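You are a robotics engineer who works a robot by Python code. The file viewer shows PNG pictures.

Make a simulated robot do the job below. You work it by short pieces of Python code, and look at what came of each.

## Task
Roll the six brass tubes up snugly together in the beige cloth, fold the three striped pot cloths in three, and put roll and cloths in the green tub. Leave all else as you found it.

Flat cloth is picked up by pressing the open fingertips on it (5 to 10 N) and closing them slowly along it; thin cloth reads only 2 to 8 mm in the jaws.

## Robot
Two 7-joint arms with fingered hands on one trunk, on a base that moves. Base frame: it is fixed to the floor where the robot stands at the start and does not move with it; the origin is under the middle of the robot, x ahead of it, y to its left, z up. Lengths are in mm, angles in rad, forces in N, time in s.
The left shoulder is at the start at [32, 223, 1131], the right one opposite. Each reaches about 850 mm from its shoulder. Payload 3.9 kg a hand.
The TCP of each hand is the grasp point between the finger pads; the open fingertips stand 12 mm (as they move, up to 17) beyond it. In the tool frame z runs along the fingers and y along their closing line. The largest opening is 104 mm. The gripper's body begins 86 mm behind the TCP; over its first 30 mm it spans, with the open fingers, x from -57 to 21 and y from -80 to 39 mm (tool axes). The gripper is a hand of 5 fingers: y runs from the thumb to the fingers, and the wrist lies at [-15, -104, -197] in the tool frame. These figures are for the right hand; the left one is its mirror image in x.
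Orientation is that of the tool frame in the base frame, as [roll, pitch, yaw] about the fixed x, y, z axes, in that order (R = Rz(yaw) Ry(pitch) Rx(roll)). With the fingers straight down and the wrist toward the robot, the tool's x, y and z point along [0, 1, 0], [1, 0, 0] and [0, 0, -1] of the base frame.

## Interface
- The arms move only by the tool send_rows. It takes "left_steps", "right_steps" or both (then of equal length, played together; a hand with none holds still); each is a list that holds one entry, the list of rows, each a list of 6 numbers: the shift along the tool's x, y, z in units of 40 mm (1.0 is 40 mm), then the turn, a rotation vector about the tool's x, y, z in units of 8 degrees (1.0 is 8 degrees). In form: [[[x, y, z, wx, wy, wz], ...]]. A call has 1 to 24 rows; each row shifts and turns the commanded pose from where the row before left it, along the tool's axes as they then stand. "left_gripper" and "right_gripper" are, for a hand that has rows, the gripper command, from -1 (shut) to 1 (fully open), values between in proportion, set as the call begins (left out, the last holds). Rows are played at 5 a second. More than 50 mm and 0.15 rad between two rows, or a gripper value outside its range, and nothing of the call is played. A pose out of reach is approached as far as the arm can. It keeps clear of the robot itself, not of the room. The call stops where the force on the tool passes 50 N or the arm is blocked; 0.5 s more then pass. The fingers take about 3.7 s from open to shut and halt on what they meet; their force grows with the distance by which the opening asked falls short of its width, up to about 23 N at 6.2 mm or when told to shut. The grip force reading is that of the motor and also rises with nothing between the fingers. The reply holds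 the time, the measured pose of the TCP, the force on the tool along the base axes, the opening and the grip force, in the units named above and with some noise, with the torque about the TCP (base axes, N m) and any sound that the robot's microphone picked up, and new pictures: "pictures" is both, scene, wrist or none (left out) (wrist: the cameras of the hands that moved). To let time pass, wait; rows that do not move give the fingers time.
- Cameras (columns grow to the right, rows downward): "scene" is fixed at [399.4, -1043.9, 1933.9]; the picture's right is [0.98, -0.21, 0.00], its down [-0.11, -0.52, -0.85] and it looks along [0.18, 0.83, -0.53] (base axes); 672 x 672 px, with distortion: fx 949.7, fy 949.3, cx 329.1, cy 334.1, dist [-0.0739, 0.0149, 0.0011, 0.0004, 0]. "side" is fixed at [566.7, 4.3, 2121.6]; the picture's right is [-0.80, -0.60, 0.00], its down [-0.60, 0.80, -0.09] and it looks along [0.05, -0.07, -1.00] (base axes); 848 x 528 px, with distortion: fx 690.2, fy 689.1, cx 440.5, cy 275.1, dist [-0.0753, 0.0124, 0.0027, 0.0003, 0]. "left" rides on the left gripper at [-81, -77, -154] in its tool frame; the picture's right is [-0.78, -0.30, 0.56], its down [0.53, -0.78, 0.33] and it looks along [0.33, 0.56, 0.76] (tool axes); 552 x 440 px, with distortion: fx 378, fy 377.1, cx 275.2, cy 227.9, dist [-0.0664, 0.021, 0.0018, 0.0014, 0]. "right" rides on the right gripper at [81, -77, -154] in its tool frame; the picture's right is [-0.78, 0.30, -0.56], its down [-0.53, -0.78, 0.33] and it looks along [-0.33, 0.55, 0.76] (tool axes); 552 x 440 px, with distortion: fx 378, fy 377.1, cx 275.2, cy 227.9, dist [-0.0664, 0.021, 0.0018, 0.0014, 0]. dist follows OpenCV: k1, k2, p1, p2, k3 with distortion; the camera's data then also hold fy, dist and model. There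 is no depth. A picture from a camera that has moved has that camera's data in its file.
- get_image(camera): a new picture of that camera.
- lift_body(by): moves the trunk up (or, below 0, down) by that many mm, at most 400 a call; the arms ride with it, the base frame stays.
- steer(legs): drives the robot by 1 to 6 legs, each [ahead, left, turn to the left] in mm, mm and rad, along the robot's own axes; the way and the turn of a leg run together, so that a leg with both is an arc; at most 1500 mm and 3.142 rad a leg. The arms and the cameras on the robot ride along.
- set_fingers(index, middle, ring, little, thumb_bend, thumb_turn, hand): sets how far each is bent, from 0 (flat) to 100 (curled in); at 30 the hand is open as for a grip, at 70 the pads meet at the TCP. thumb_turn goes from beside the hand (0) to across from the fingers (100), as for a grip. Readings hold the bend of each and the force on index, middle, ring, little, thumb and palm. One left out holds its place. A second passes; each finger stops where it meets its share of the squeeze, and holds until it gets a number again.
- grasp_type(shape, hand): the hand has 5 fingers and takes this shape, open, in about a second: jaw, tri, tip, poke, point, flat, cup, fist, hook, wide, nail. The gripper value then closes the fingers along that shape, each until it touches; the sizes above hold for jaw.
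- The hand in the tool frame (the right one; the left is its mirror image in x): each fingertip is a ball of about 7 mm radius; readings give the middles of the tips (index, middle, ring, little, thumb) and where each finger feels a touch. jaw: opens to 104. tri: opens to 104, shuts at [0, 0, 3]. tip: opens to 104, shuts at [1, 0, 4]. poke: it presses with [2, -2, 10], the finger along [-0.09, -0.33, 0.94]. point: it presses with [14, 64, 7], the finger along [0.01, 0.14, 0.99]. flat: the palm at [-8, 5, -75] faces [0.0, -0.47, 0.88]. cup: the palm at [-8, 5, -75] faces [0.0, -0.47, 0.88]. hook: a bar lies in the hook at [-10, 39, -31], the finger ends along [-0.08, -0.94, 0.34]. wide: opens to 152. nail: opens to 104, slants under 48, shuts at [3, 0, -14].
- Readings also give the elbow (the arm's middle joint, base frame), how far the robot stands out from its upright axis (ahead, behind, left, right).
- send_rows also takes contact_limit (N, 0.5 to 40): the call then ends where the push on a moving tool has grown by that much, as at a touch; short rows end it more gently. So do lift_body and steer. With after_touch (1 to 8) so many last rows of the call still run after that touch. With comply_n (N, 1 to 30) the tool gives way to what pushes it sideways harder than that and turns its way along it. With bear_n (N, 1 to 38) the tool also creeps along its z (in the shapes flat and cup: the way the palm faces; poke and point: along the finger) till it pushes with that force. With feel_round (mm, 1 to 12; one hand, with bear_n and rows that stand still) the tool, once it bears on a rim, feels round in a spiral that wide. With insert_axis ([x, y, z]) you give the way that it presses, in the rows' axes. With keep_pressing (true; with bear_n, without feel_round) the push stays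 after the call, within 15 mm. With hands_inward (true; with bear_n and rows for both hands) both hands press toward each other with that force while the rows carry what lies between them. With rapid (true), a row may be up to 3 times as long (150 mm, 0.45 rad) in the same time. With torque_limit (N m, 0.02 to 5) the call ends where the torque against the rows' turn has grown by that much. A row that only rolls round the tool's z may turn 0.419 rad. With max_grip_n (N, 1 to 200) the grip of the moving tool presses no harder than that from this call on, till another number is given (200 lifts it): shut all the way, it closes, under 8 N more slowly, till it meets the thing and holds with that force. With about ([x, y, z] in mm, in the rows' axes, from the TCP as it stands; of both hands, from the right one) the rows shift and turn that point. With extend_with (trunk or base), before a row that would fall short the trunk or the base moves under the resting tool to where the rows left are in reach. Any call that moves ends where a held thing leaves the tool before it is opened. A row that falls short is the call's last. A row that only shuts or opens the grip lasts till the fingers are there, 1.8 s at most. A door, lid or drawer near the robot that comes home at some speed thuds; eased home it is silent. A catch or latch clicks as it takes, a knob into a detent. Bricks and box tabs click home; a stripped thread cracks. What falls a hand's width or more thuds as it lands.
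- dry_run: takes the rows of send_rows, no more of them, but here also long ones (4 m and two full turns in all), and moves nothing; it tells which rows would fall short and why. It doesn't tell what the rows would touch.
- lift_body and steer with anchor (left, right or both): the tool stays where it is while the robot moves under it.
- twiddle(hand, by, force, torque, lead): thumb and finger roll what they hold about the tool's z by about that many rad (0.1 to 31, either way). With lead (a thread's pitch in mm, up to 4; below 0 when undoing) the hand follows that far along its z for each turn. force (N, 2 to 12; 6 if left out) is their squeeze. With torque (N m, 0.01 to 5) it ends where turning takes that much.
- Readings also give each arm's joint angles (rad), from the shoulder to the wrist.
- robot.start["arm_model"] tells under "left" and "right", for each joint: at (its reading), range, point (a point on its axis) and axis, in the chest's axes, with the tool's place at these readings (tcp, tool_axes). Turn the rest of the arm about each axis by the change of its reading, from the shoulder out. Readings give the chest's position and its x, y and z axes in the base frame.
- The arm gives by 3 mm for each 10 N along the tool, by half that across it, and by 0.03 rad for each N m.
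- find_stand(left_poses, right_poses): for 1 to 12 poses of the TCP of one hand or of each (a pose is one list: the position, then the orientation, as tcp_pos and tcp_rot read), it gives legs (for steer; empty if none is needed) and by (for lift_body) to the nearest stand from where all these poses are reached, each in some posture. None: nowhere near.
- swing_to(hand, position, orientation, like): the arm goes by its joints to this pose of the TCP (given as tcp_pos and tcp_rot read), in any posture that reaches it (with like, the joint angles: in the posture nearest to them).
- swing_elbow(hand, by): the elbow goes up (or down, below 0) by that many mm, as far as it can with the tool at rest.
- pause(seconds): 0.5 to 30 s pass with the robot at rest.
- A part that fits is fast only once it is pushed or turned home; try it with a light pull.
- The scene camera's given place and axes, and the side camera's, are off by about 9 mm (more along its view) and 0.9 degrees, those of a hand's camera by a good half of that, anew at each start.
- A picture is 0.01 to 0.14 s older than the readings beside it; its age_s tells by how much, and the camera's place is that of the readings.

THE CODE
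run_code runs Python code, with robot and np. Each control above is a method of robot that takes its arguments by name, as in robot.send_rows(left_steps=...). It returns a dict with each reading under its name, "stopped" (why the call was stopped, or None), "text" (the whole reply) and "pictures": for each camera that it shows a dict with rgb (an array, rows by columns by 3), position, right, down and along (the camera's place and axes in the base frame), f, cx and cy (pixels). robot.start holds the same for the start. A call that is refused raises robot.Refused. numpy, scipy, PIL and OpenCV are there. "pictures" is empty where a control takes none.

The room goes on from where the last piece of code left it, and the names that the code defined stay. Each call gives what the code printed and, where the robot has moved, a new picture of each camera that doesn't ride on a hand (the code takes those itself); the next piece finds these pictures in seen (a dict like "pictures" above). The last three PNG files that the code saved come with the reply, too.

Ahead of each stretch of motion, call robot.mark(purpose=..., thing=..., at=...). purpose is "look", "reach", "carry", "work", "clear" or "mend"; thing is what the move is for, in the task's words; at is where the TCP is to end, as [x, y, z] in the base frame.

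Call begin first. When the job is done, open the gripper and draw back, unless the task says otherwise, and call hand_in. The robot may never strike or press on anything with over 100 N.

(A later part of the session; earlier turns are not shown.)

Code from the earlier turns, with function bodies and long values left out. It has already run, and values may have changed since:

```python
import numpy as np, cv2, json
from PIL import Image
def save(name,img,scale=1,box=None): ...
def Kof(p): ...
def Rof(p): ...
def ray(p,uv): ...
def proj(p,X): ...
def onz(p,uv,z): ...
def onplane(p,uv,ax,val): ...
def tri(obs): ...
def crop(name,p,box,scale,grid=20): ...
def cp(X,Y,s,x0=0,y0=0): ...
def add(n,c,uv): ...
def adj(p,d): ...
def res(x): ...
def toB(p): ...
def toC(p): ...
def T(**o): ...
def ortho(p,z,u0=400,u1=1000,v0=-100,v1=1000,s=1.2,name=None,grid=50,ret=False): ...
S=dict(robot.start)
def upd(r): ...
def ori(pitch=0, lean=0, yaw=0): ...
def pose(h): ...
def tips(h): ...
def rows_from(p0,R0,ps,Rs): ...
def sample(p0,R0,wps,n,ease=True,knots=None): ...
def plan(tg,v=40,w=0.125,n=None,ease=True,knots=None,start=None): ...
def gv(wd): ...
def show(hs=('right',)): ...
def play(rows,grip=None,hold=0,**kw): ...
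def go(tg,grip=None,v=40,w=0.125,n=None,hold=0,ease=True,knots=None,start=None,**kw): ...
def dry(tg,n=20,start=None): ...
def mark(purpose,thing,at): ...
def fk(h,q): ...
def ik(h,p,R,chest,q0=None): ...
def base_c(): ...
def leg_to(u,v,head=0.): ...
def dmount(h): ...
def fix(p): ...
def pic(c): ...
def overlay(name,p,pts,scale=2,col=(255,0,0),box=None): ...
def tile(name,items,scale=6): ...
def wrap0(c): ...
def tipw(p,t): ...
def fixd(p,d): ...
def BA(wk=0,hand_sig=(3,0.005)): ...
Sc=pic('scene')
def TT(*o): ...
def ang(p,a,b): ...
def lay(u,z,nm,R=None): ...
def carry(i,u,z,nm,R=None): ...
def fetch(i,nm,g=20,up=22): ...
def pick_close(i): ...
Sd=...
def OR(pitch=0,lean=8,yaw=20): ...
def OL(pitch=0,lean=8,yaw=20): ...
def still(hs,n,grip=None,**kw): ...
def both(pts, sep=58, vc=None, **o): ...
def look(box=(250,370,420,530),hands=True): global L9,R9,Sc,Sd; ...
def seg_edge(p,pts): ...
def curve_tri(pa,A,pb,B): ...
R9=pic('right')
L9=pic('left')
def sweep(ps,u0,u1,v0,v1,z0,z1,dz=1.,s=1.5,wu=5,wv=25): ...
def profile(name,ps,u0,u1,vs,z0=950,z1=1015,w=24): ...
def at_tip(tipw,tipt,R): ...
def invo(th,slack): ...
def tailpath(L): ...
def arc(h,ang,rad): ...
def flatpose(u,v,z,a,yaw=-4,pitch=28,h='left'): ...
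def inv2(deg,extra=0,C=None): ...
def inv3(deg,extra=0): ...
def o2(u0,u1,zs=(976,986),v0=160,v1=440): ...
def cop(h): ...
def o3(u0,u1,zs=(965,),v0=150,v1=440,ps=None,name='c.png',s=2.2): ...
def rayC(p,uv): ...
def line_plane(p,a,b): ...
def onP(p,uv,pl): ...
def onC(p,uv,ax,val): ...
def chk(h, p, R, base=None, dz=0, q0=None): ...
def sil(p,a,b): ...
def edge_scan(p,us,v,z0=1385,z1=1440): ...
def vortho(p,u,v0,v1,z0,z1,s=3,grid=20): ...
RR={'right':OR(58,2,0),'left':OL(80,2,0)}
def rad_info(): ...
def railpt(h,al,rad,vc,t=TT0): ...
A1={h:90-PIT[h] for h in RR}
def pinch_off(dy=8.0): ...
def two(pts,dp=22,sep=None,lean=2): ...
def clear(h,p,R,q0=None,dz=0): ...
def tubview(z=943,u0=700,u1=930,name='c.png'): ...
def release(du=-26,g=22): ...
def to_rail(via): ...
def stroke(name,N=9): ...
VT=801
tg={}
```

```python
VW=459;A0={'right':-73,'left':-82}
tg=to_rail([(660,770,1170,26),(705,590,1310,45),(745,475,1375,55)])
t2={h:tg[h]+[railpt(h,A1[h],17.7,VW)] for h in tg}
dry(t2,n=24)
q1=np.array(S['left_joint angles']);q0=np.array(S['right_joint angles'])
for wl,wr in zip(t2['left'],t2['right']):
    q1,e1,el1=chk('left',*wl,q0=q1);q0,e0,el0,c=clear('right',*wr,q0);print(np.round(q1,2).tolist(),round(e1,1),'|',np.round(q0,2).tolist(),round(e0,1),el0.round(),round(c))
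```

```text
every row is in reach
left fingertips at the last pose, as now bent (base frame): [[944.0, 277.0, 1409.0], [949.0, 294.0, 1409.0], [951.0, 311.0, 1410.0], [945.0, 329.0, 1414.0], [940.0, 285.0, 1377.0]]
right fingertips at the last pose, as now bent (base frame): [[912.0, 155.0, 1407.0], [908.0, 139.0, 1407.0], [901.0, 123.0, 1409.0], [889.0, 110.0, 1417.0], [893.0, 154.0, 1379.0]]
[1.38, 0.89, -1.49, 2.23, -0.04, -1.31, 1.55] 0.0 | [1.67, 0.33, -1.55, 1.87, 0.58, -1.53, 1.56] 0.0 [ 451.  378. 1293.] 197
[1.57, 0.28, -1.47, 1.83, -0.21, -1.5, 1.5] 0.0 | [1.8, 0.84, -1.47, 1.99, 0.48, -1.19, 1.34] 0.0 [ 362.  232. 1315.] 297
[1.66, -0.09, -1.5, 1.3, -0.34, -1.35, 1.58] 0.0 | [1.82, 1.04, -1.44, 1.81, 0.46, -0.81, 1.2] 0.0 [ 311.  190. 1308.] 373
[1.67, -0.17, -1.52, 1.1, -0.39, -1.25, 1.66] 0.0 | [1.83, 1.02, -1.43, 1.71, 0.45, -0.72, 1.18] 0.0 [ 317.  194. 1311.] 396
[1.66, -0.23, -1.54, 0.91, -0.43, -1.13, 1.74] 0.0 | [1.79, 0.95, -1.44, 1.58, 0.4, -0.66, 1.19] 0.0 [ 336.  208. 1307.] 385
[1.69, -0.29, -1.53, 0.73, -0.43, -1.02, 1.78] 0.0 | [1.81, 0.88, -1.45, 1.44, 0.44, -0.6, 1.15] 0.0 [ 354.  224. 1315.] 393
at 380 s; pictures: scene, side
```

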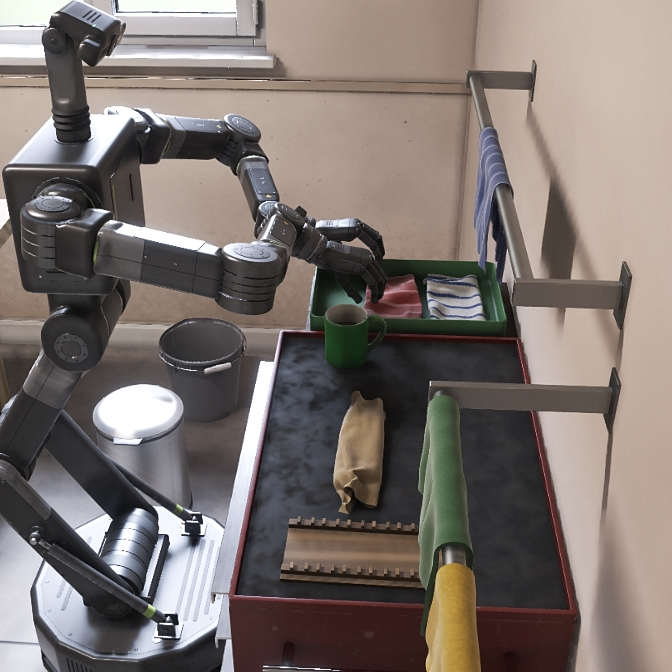

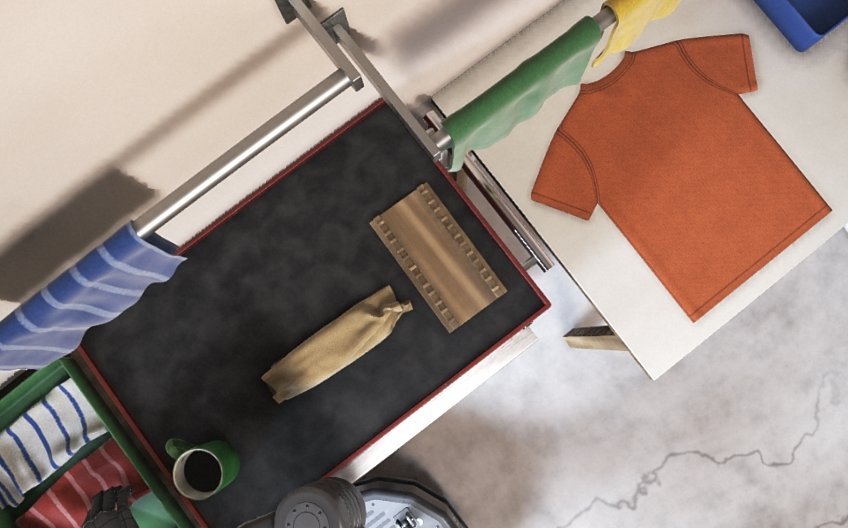

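```python
mark('reach','blue striped pot cloth',[800,VW,1385])
go(tg,grip={'left':38,'right':38},v=38,w=0.11)
F0={h:toC(S[h+'_ft_force']) for h in RR}
show(['left','right']);rad_info()
look((300,100,530,345));tubview(z=948,u0=600,u1=910)
```

```text
left t 385.6 tcp [ 805.3  528.4 1379.2] z [ 98.  -3. -17.] y [17.  0. 99.] F [-0.2  0.1  0.7] w 37.8 g 0.1 ff [0.0, 0.0, 0.0, 0.0, 0.0, 0.0] elbow [ 450.1  819.4 1285. ] stopped None
right t 385.6 tcp [ 797.4  390.3 1386.2] z [ 85.   4. -53.] y [53.  0. 85.] F [-0.7 -0.2 -0.2] w 37.0 g 0.1 ff [0.0, 0.0, 0.0, 0.0, 0.1, 0.0] elbow [ 337.6  207.1 1305. ] stopped None
right r [19.7 17.8 21.9] al [-71.1 -73.2 -67.4] F [0. 0. 0.] ff [0.0, 0.0, 0.0, 0.0, 0.1, 0.0] w 37.0
left r [19.4 19.5 23.3] al [-80.5 -79.5 -79.2] F [0. 0. 0.] ff [0.0, 0.0, 0.0, 0.0, 0.0, 0.0] w 37.8
at 386 s; pictures: scene, side, a.png, b.png, c.png
```

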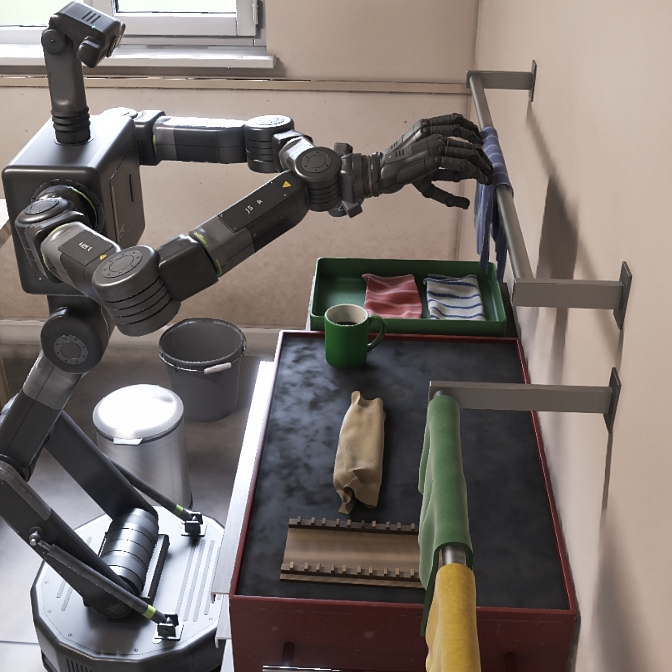

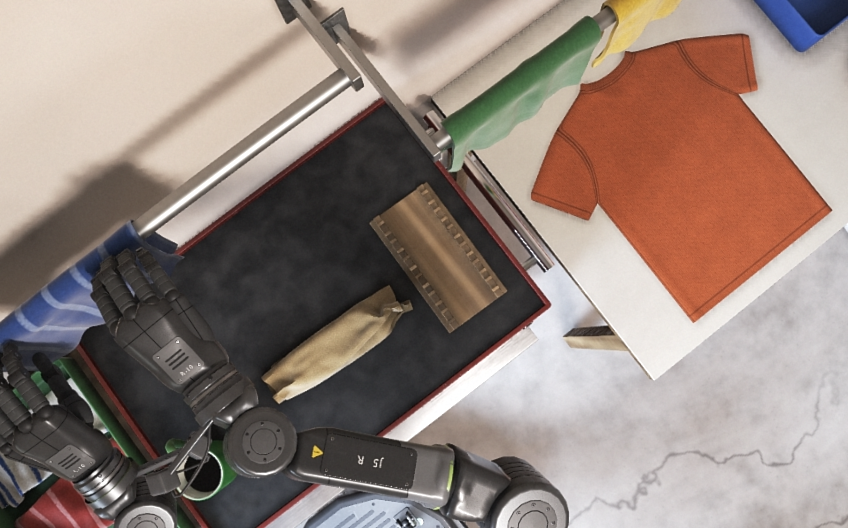

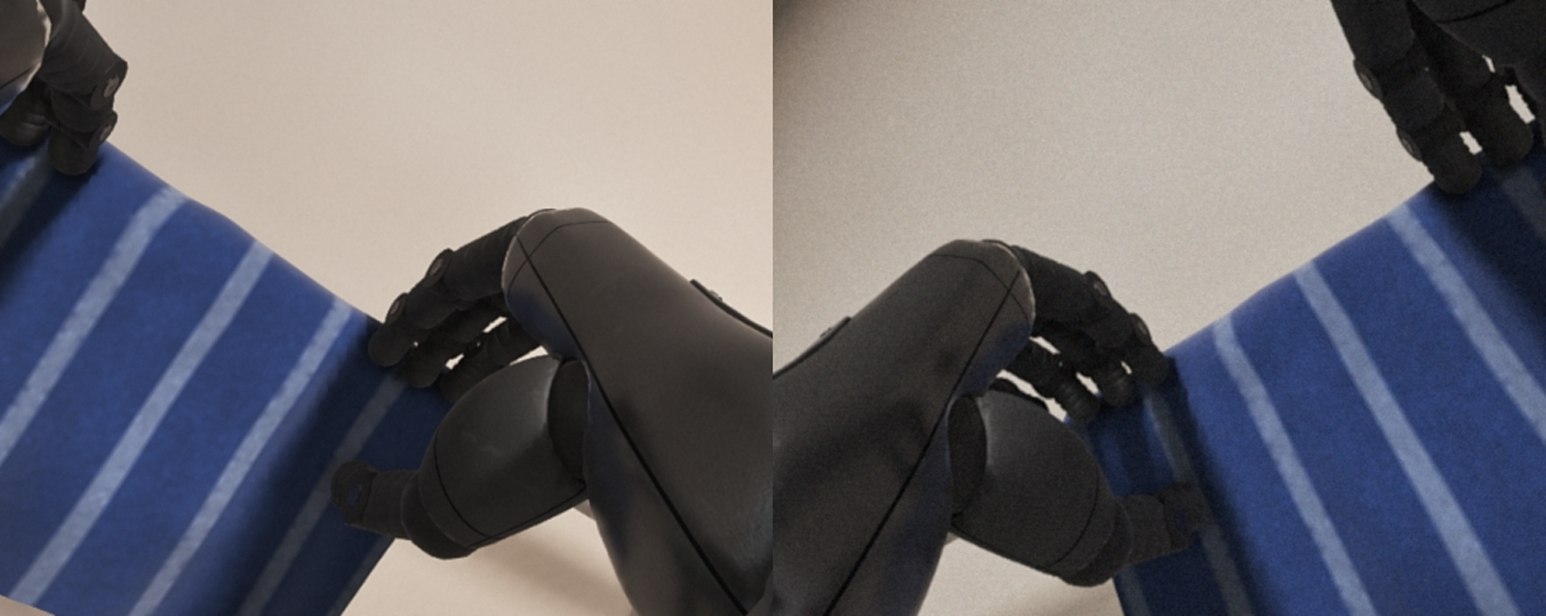

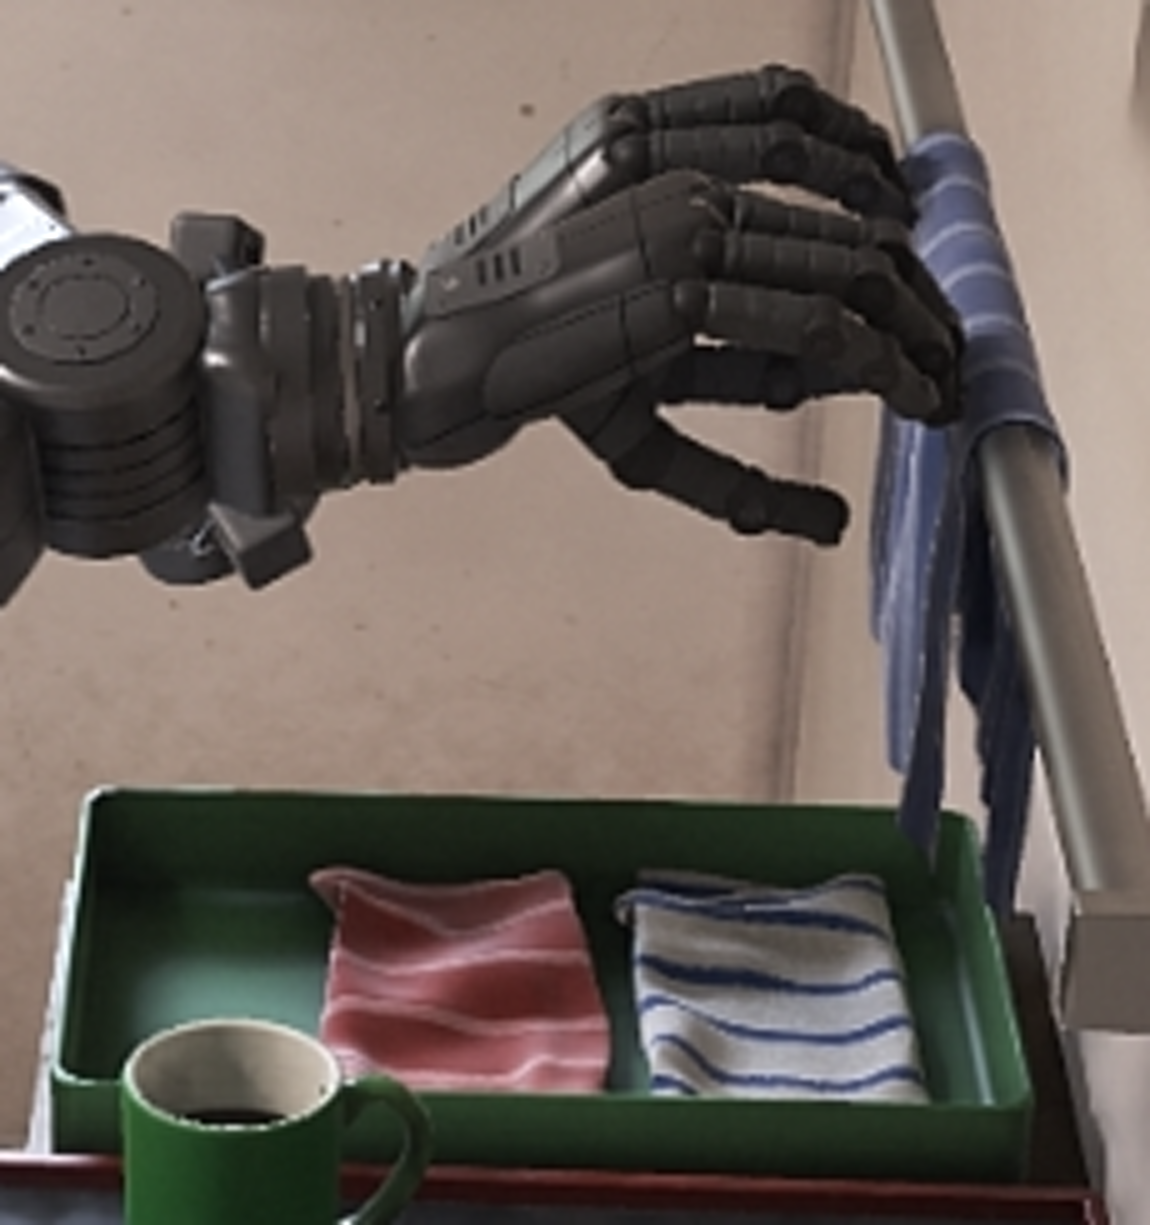

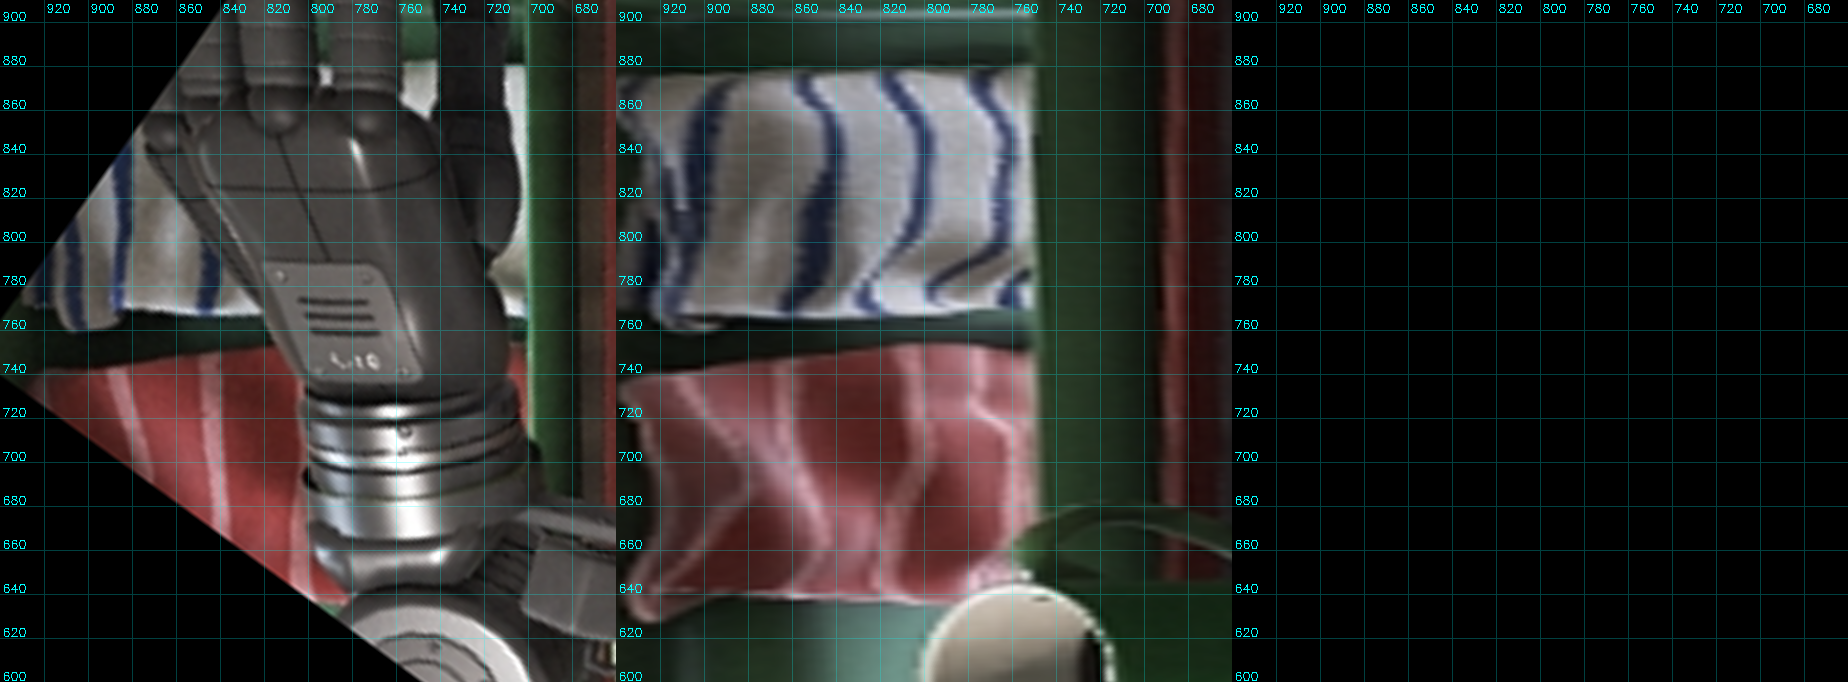

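```python
stroke('blue striped pot cloth',N=8)
```

```text
right r [18.6 19.  19.3] al [31.7 34.3 22.6] F [1.3 0.4 1.1] ff [0.0, 0.0, 0.1, 0.0, 0.1, 0.0] w 38.7
left r [18.5 17.9 19.7] al [13.  10.6  1.4] F [ 0.9 -0.2  1.8] ff [0.0, 0.0, 0.0, 0.0, 0.1, 0.1] w 35.7
at 389 s; pictures: scene, side, a.png, b.png, c.png
```

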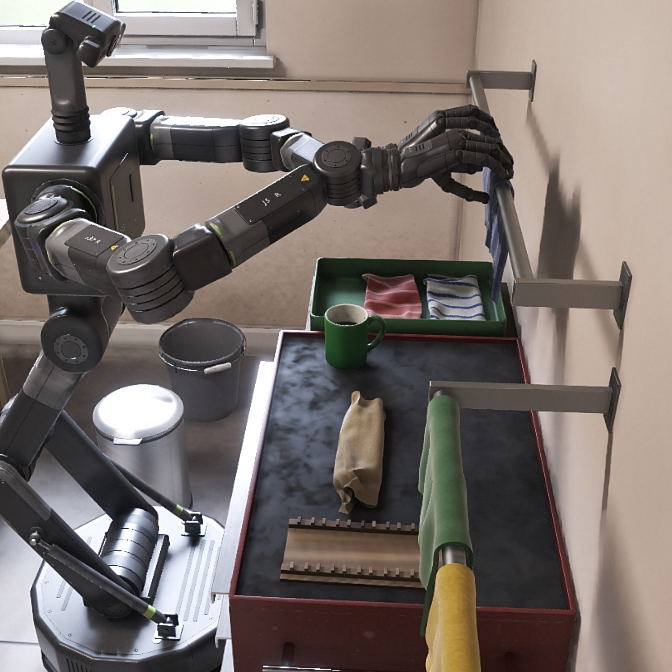

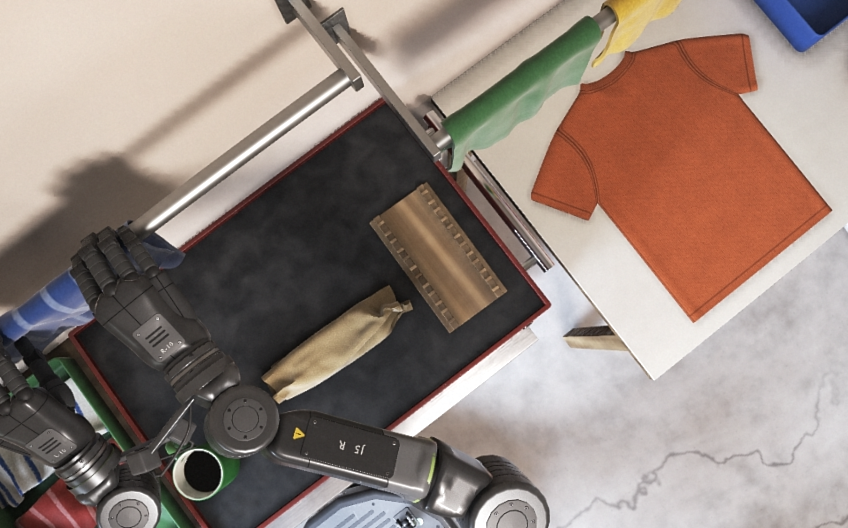

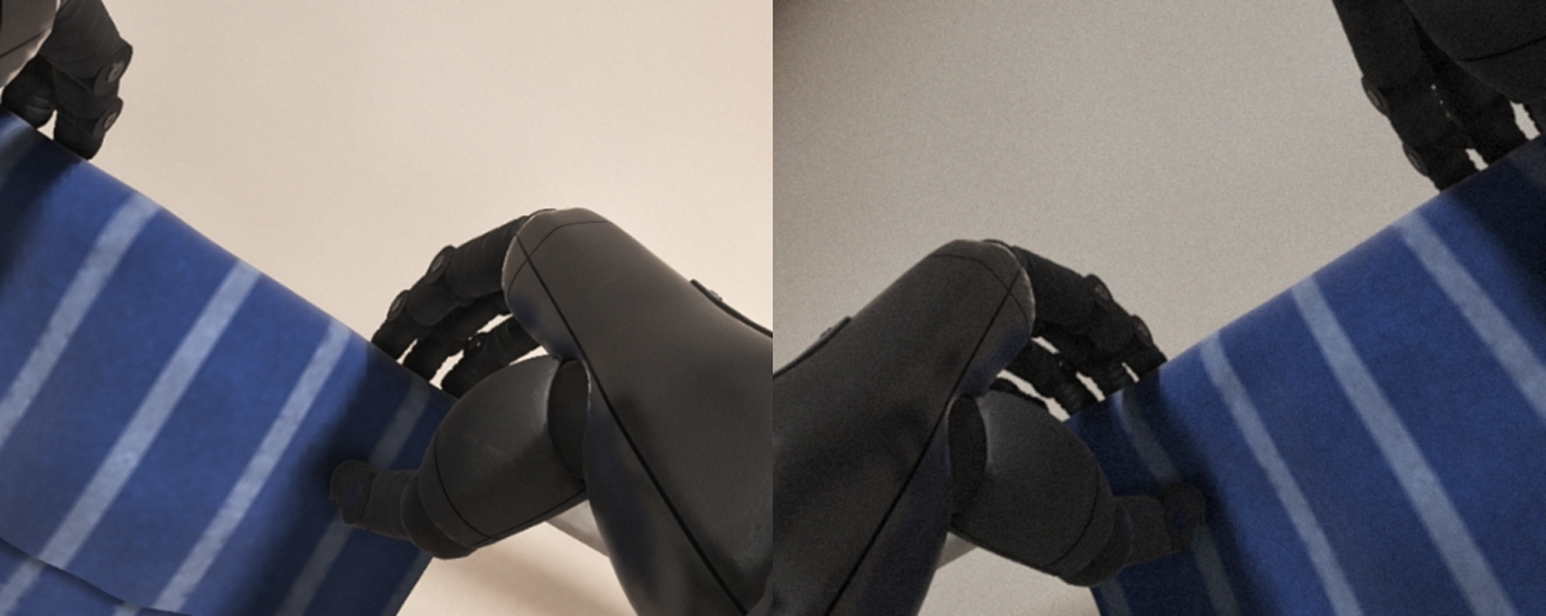

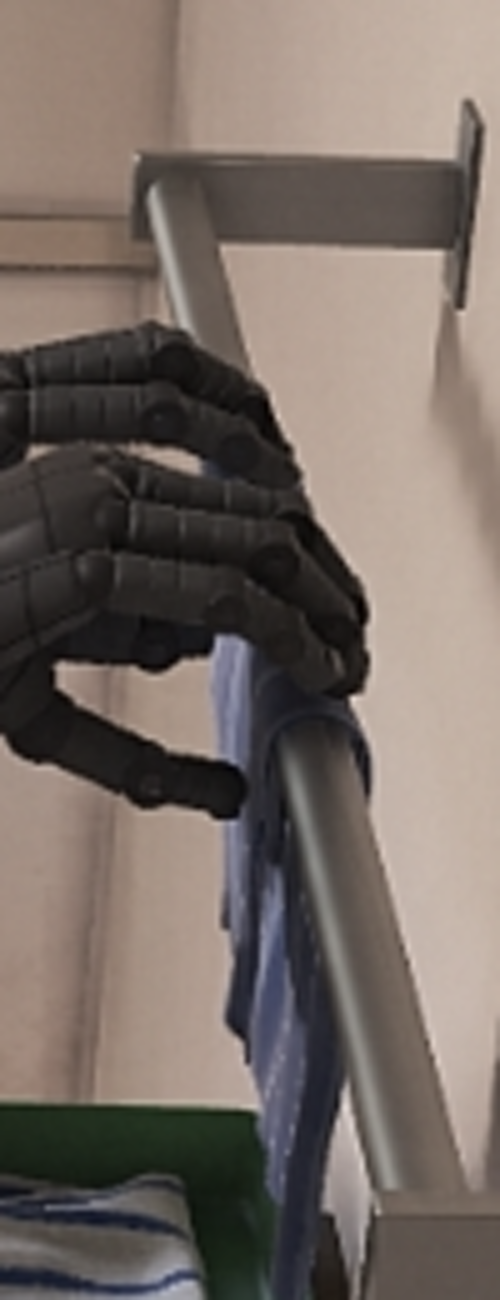

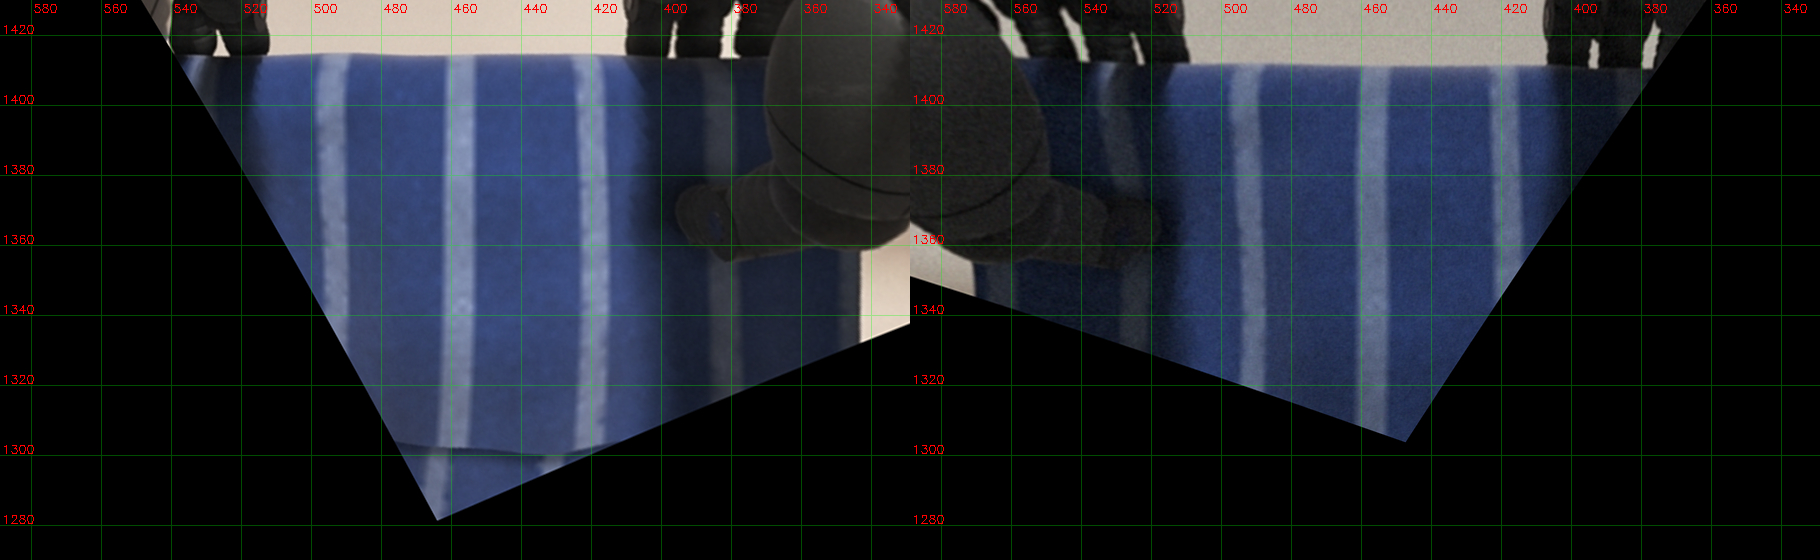

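```python
mark('reach','blue striped pot cloth: pinch at its third',[803,VW,1412])
pinch_off()
show(['left','right'])
look((440,90,540,320))
tg=two([(760,459,1470,46),(700,465,1535,36),(680,560,1470,30),(720,760,1330,26),(752,VT,1230,24)],sep=70.5)
dry(tg,n=22)
```

```text
left t 392.7 tcp [ 797.9  528.8 1406.9] z [ 98.  -3. -18.] y [18.  0. 98.] F [ 0.3 -0.   0.5] w 3.9 g 11.9 ff [0.0, 0.0, 0.0, 0.0, 0.1, 0.0] elbow [ 448.3  822.  1304.1] stopped None
right t 392.7 tcp [ 802.1  388.5 1418.9] z [ 85.   3. -53.] y [53. -0. 85.] F [ 0.2  0.2 -0.4] w 6.1 g 11.9 ff [0.0, 0.0, 0.0, 0.0, 0.1, 0.0] elbow [ 341.4  215.4 1325. ] stopped None
every row is in reach
left fingertips at the last pose, as now bent (base frame): [[967.0, 627.0, 1234.0], [968.0, 644.0, 1233.0], [976.0, 660.0, 1238.0], [968.0, 678.0, 1241.0], [958.0, 636.0, 1226.0]]
right fingertips at the last pose, as now bent (base frame): [[933.0, 503.0, 1230.0], [927.0, 487.0, 1230.0], [922.0, 472.0, 1234.0], [913.0, 458.0, 1243.0], [920.0, 502.0, 1228.0]]
at 394 s; pictures: scene, side, a.png, b.png
```

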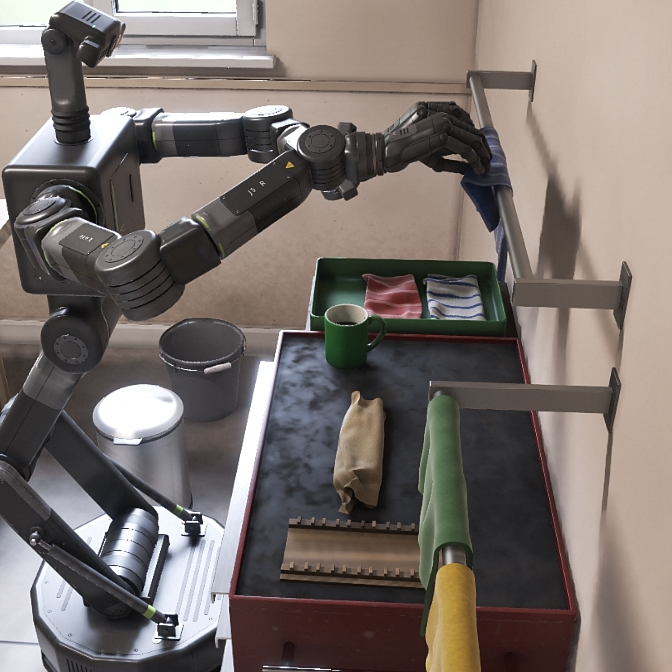

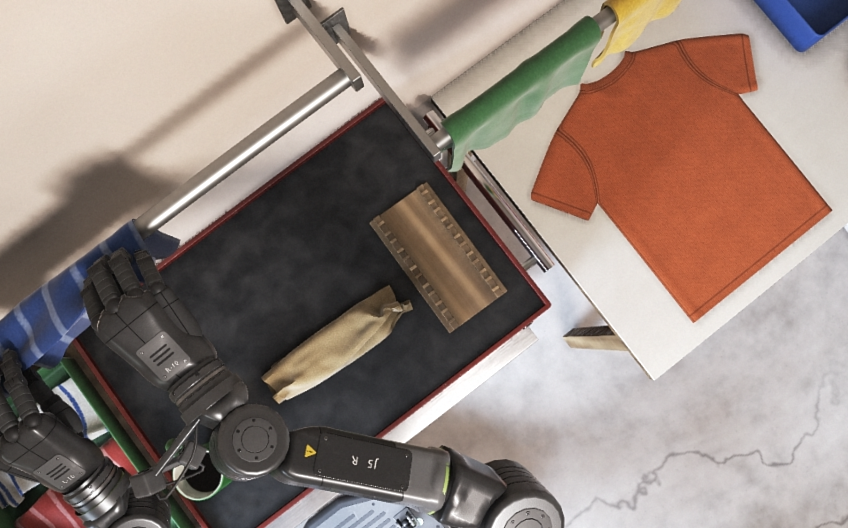

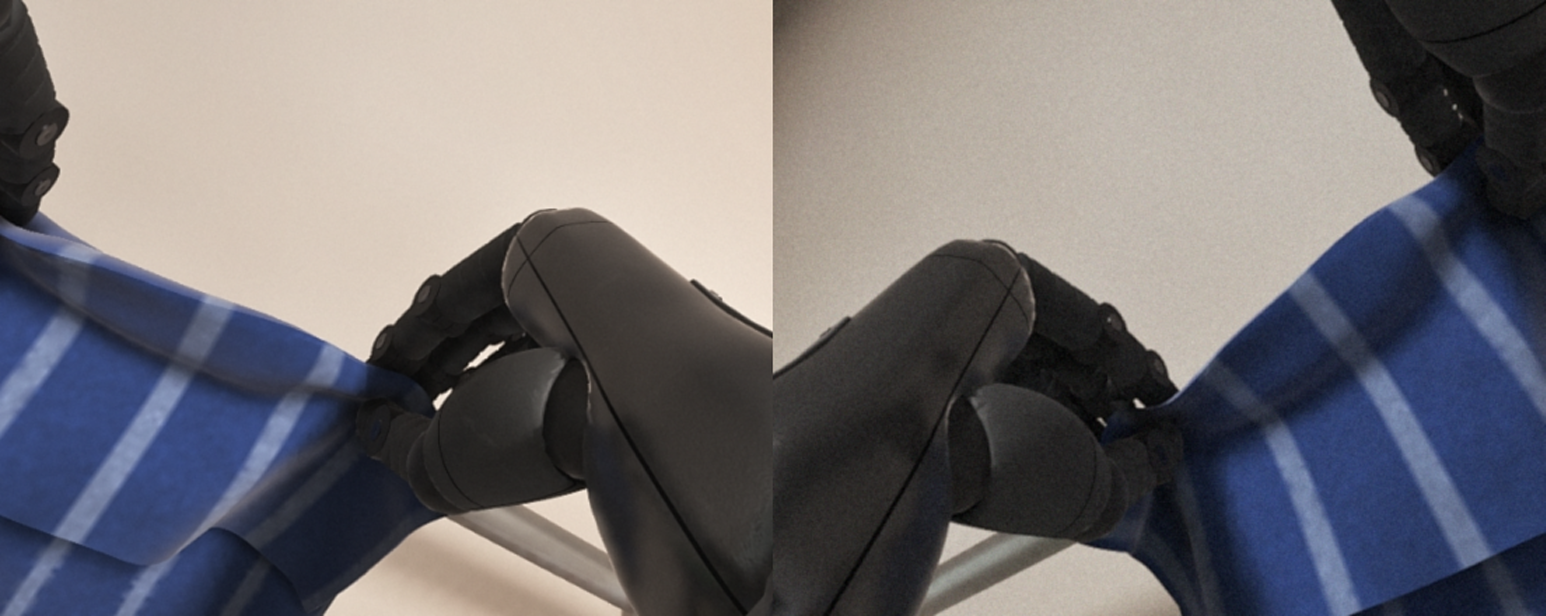

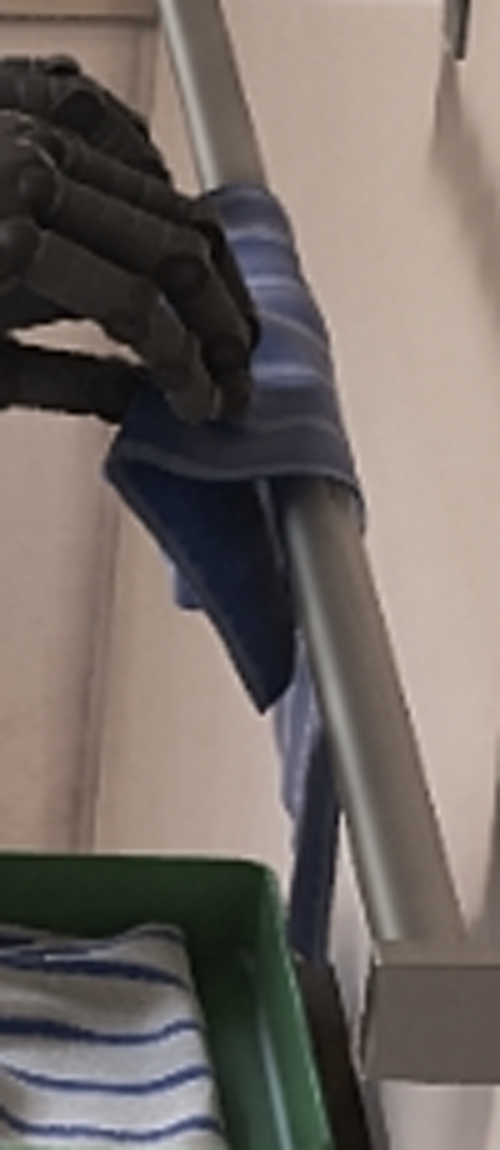

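```python
mark('carry','blue striped pot cloth',[752,VT,1230])
go(tg,v=32,w=0.1,max_grip_n=15)
show(['left','right'])
look((330,100,530,345))
Image.fromarray(np.hstack([vortho(p,758,VT-150,VT+150,990,1260,s=2.6) for p in (R9,L9)])).save('c.png')
```

```text
left t 402.2 tcp [ 752.7  872.1 1230.3] z [ 72.  -4. -69.] y [69. -0. 72.] F [ 0.3 -0.3  0.3] w 0.8 g 15.1 ff [0.0, 0.1, 0.0, 0.0, 0.0, 0.0] elbow [ 361.6 1141.4 1292. ] stopped None
right t 402.2 tcp [ 752.5  730.  1230.2] z [ 40.   4. -92.] y [92. -0. 40.] F [-0.1  0.6 -0.2] w 4.6 g 15.2 ff [0.0, 0.1, 0.0, 0.0, 0.0, 0.1] elbow [ 444.3  433.4 1364. ] stopped None
at 402 s; pictures: scene, side, a.png, b.png, c.png
```

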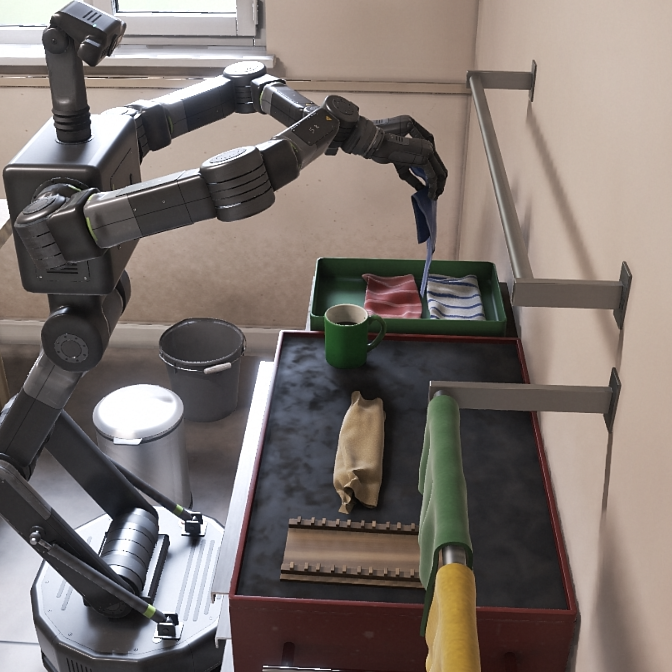

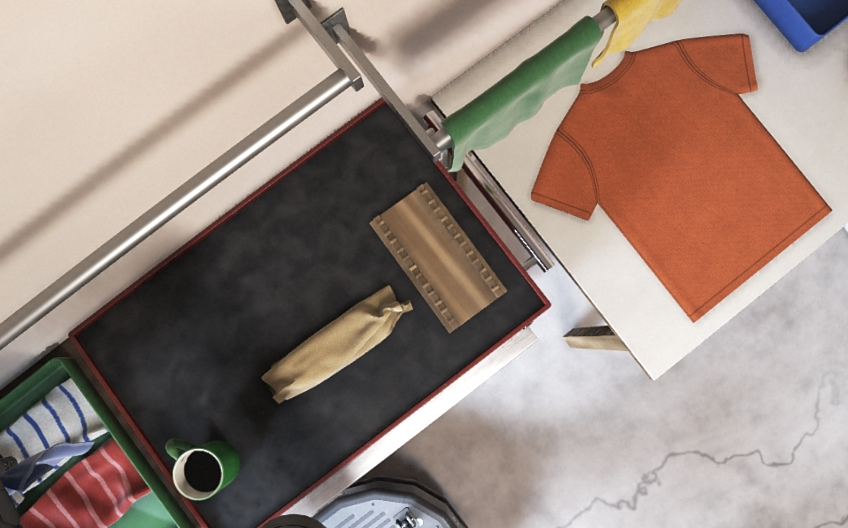

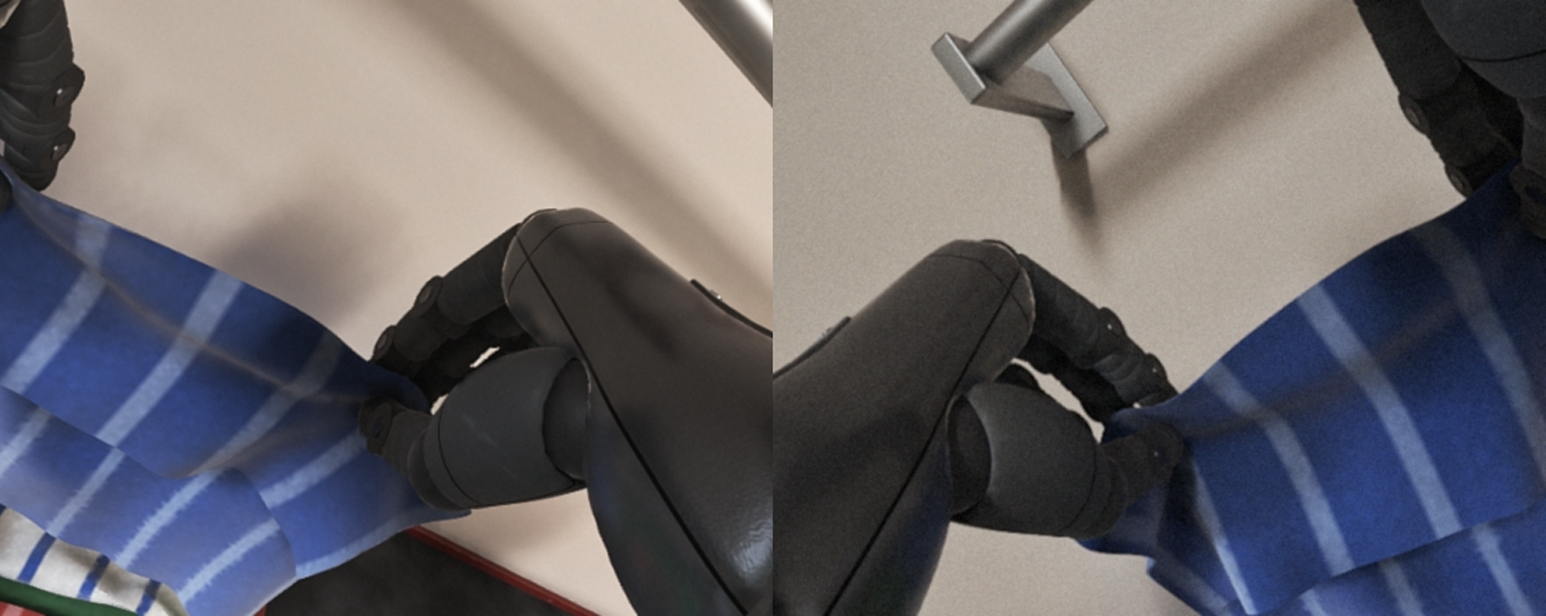

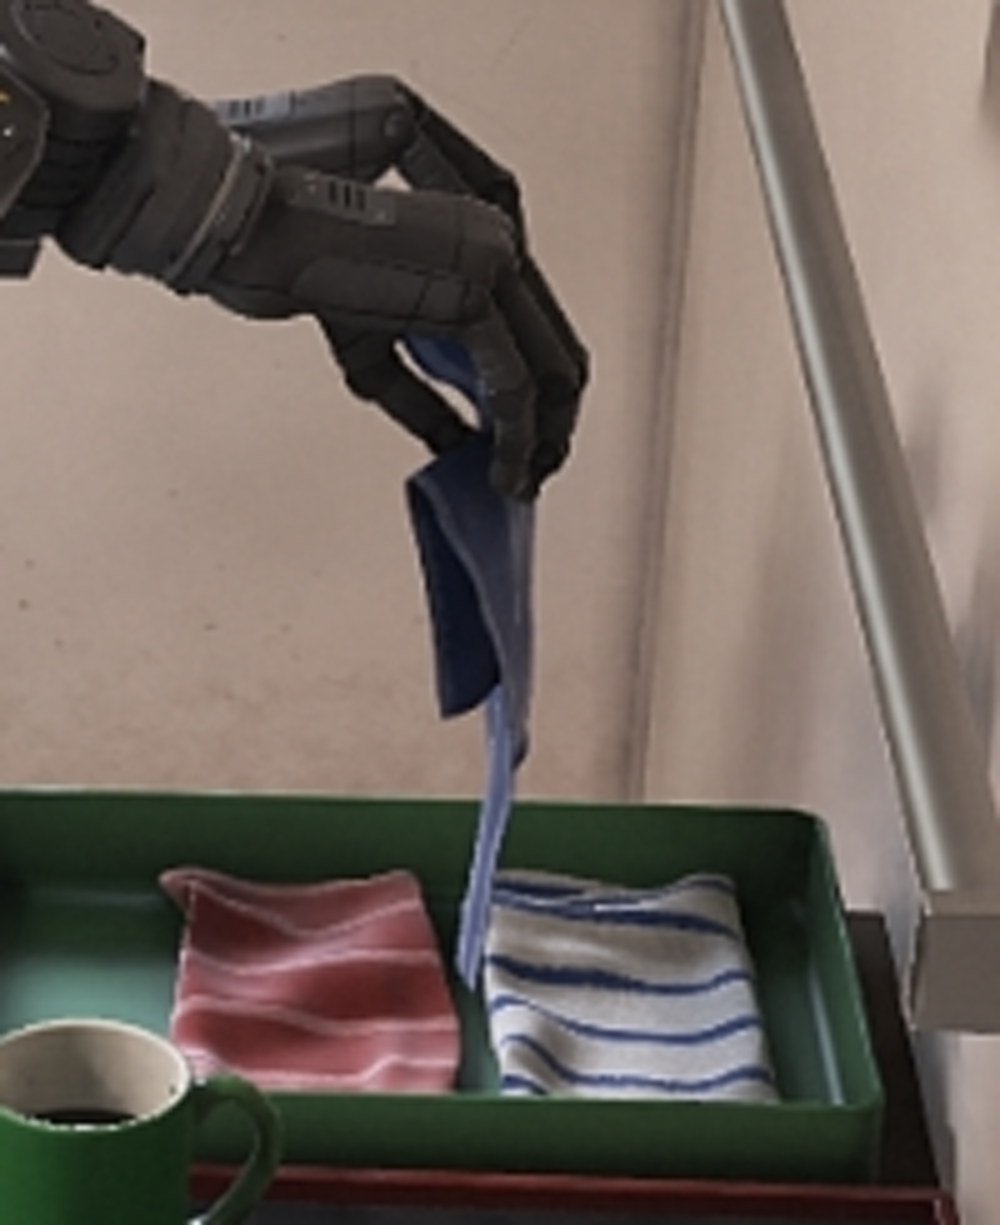

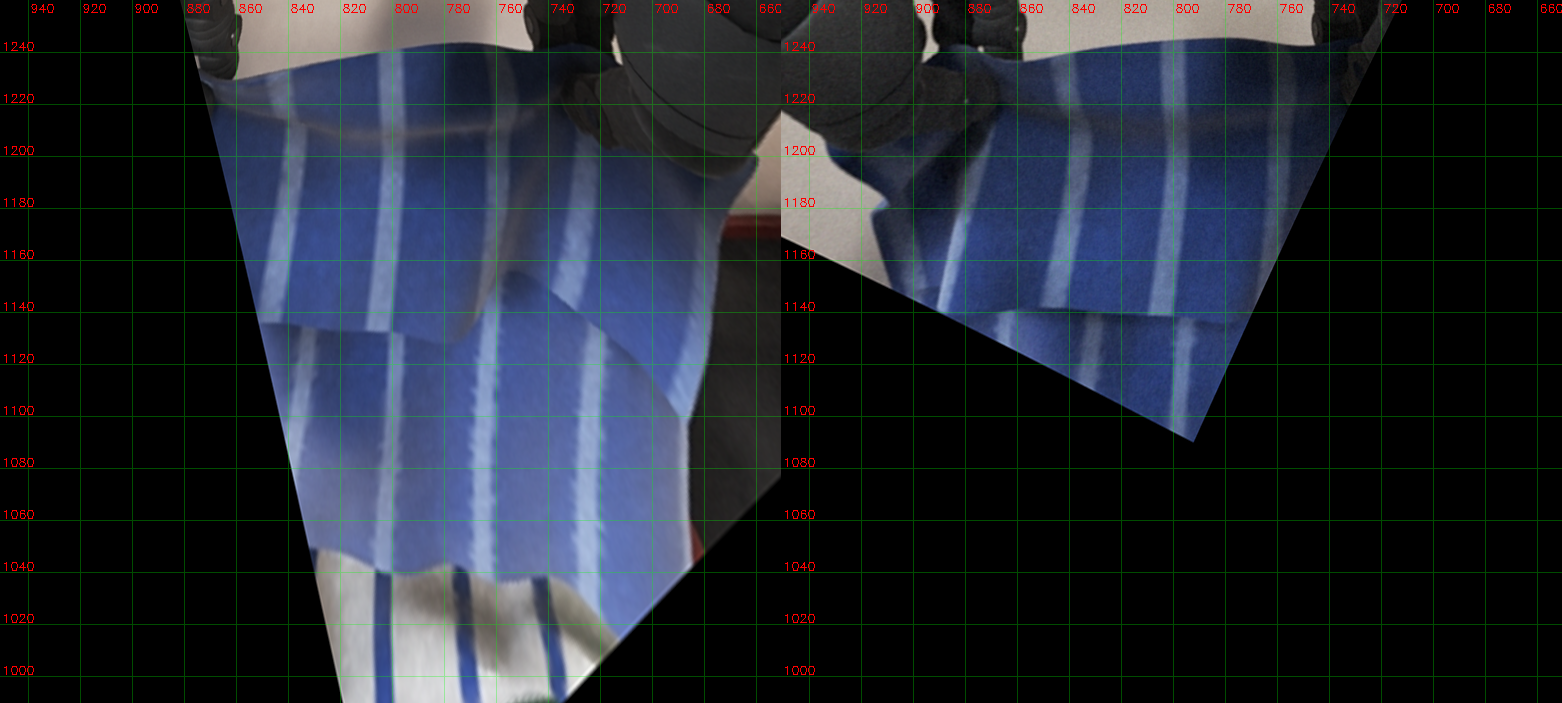

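```python
mark('work','blue striped pot cloth: fold in three',[884,VT,1057])
tg=two([(768,VT,1192,24),(780,VT,1166,24),(790,VT,1152,24),(811,VT,1136,25),(851,VT,1097,28),(884,VT,1057,30)],sep=70.5)
go(tg,v=19)
show(['left','right'])
look((380,170,530,345))
tubview(z=955)
```

```text
left t 406.4 tcp [ 882.8  872.9 1055.9] z [ 79.  -3. -62.] y [62. -0. 79.] F [ 0.1 -0.4  0.4] w 0.8 g 15.1 ff [0.1, 0.0, 0.0, 0.0, 0.0, 0.1] elbow [ 417.6 1053.3 1182. ] stopped None
right t 406.4 tcp [ 884.3  730.5 1057. ] z [ 50.   4. -86.] y [87.  0. 50.] F [-0.1  0.5 -0.4] w 4.5 g 15.0 ff [0.1, 0.1, 0.0, 0.0, 0.1, 0.0] elbow [ 454.   524.4 1219. ] stopped None
at 406 s; pictures: scene, side, a.png, b.png, c.png
```

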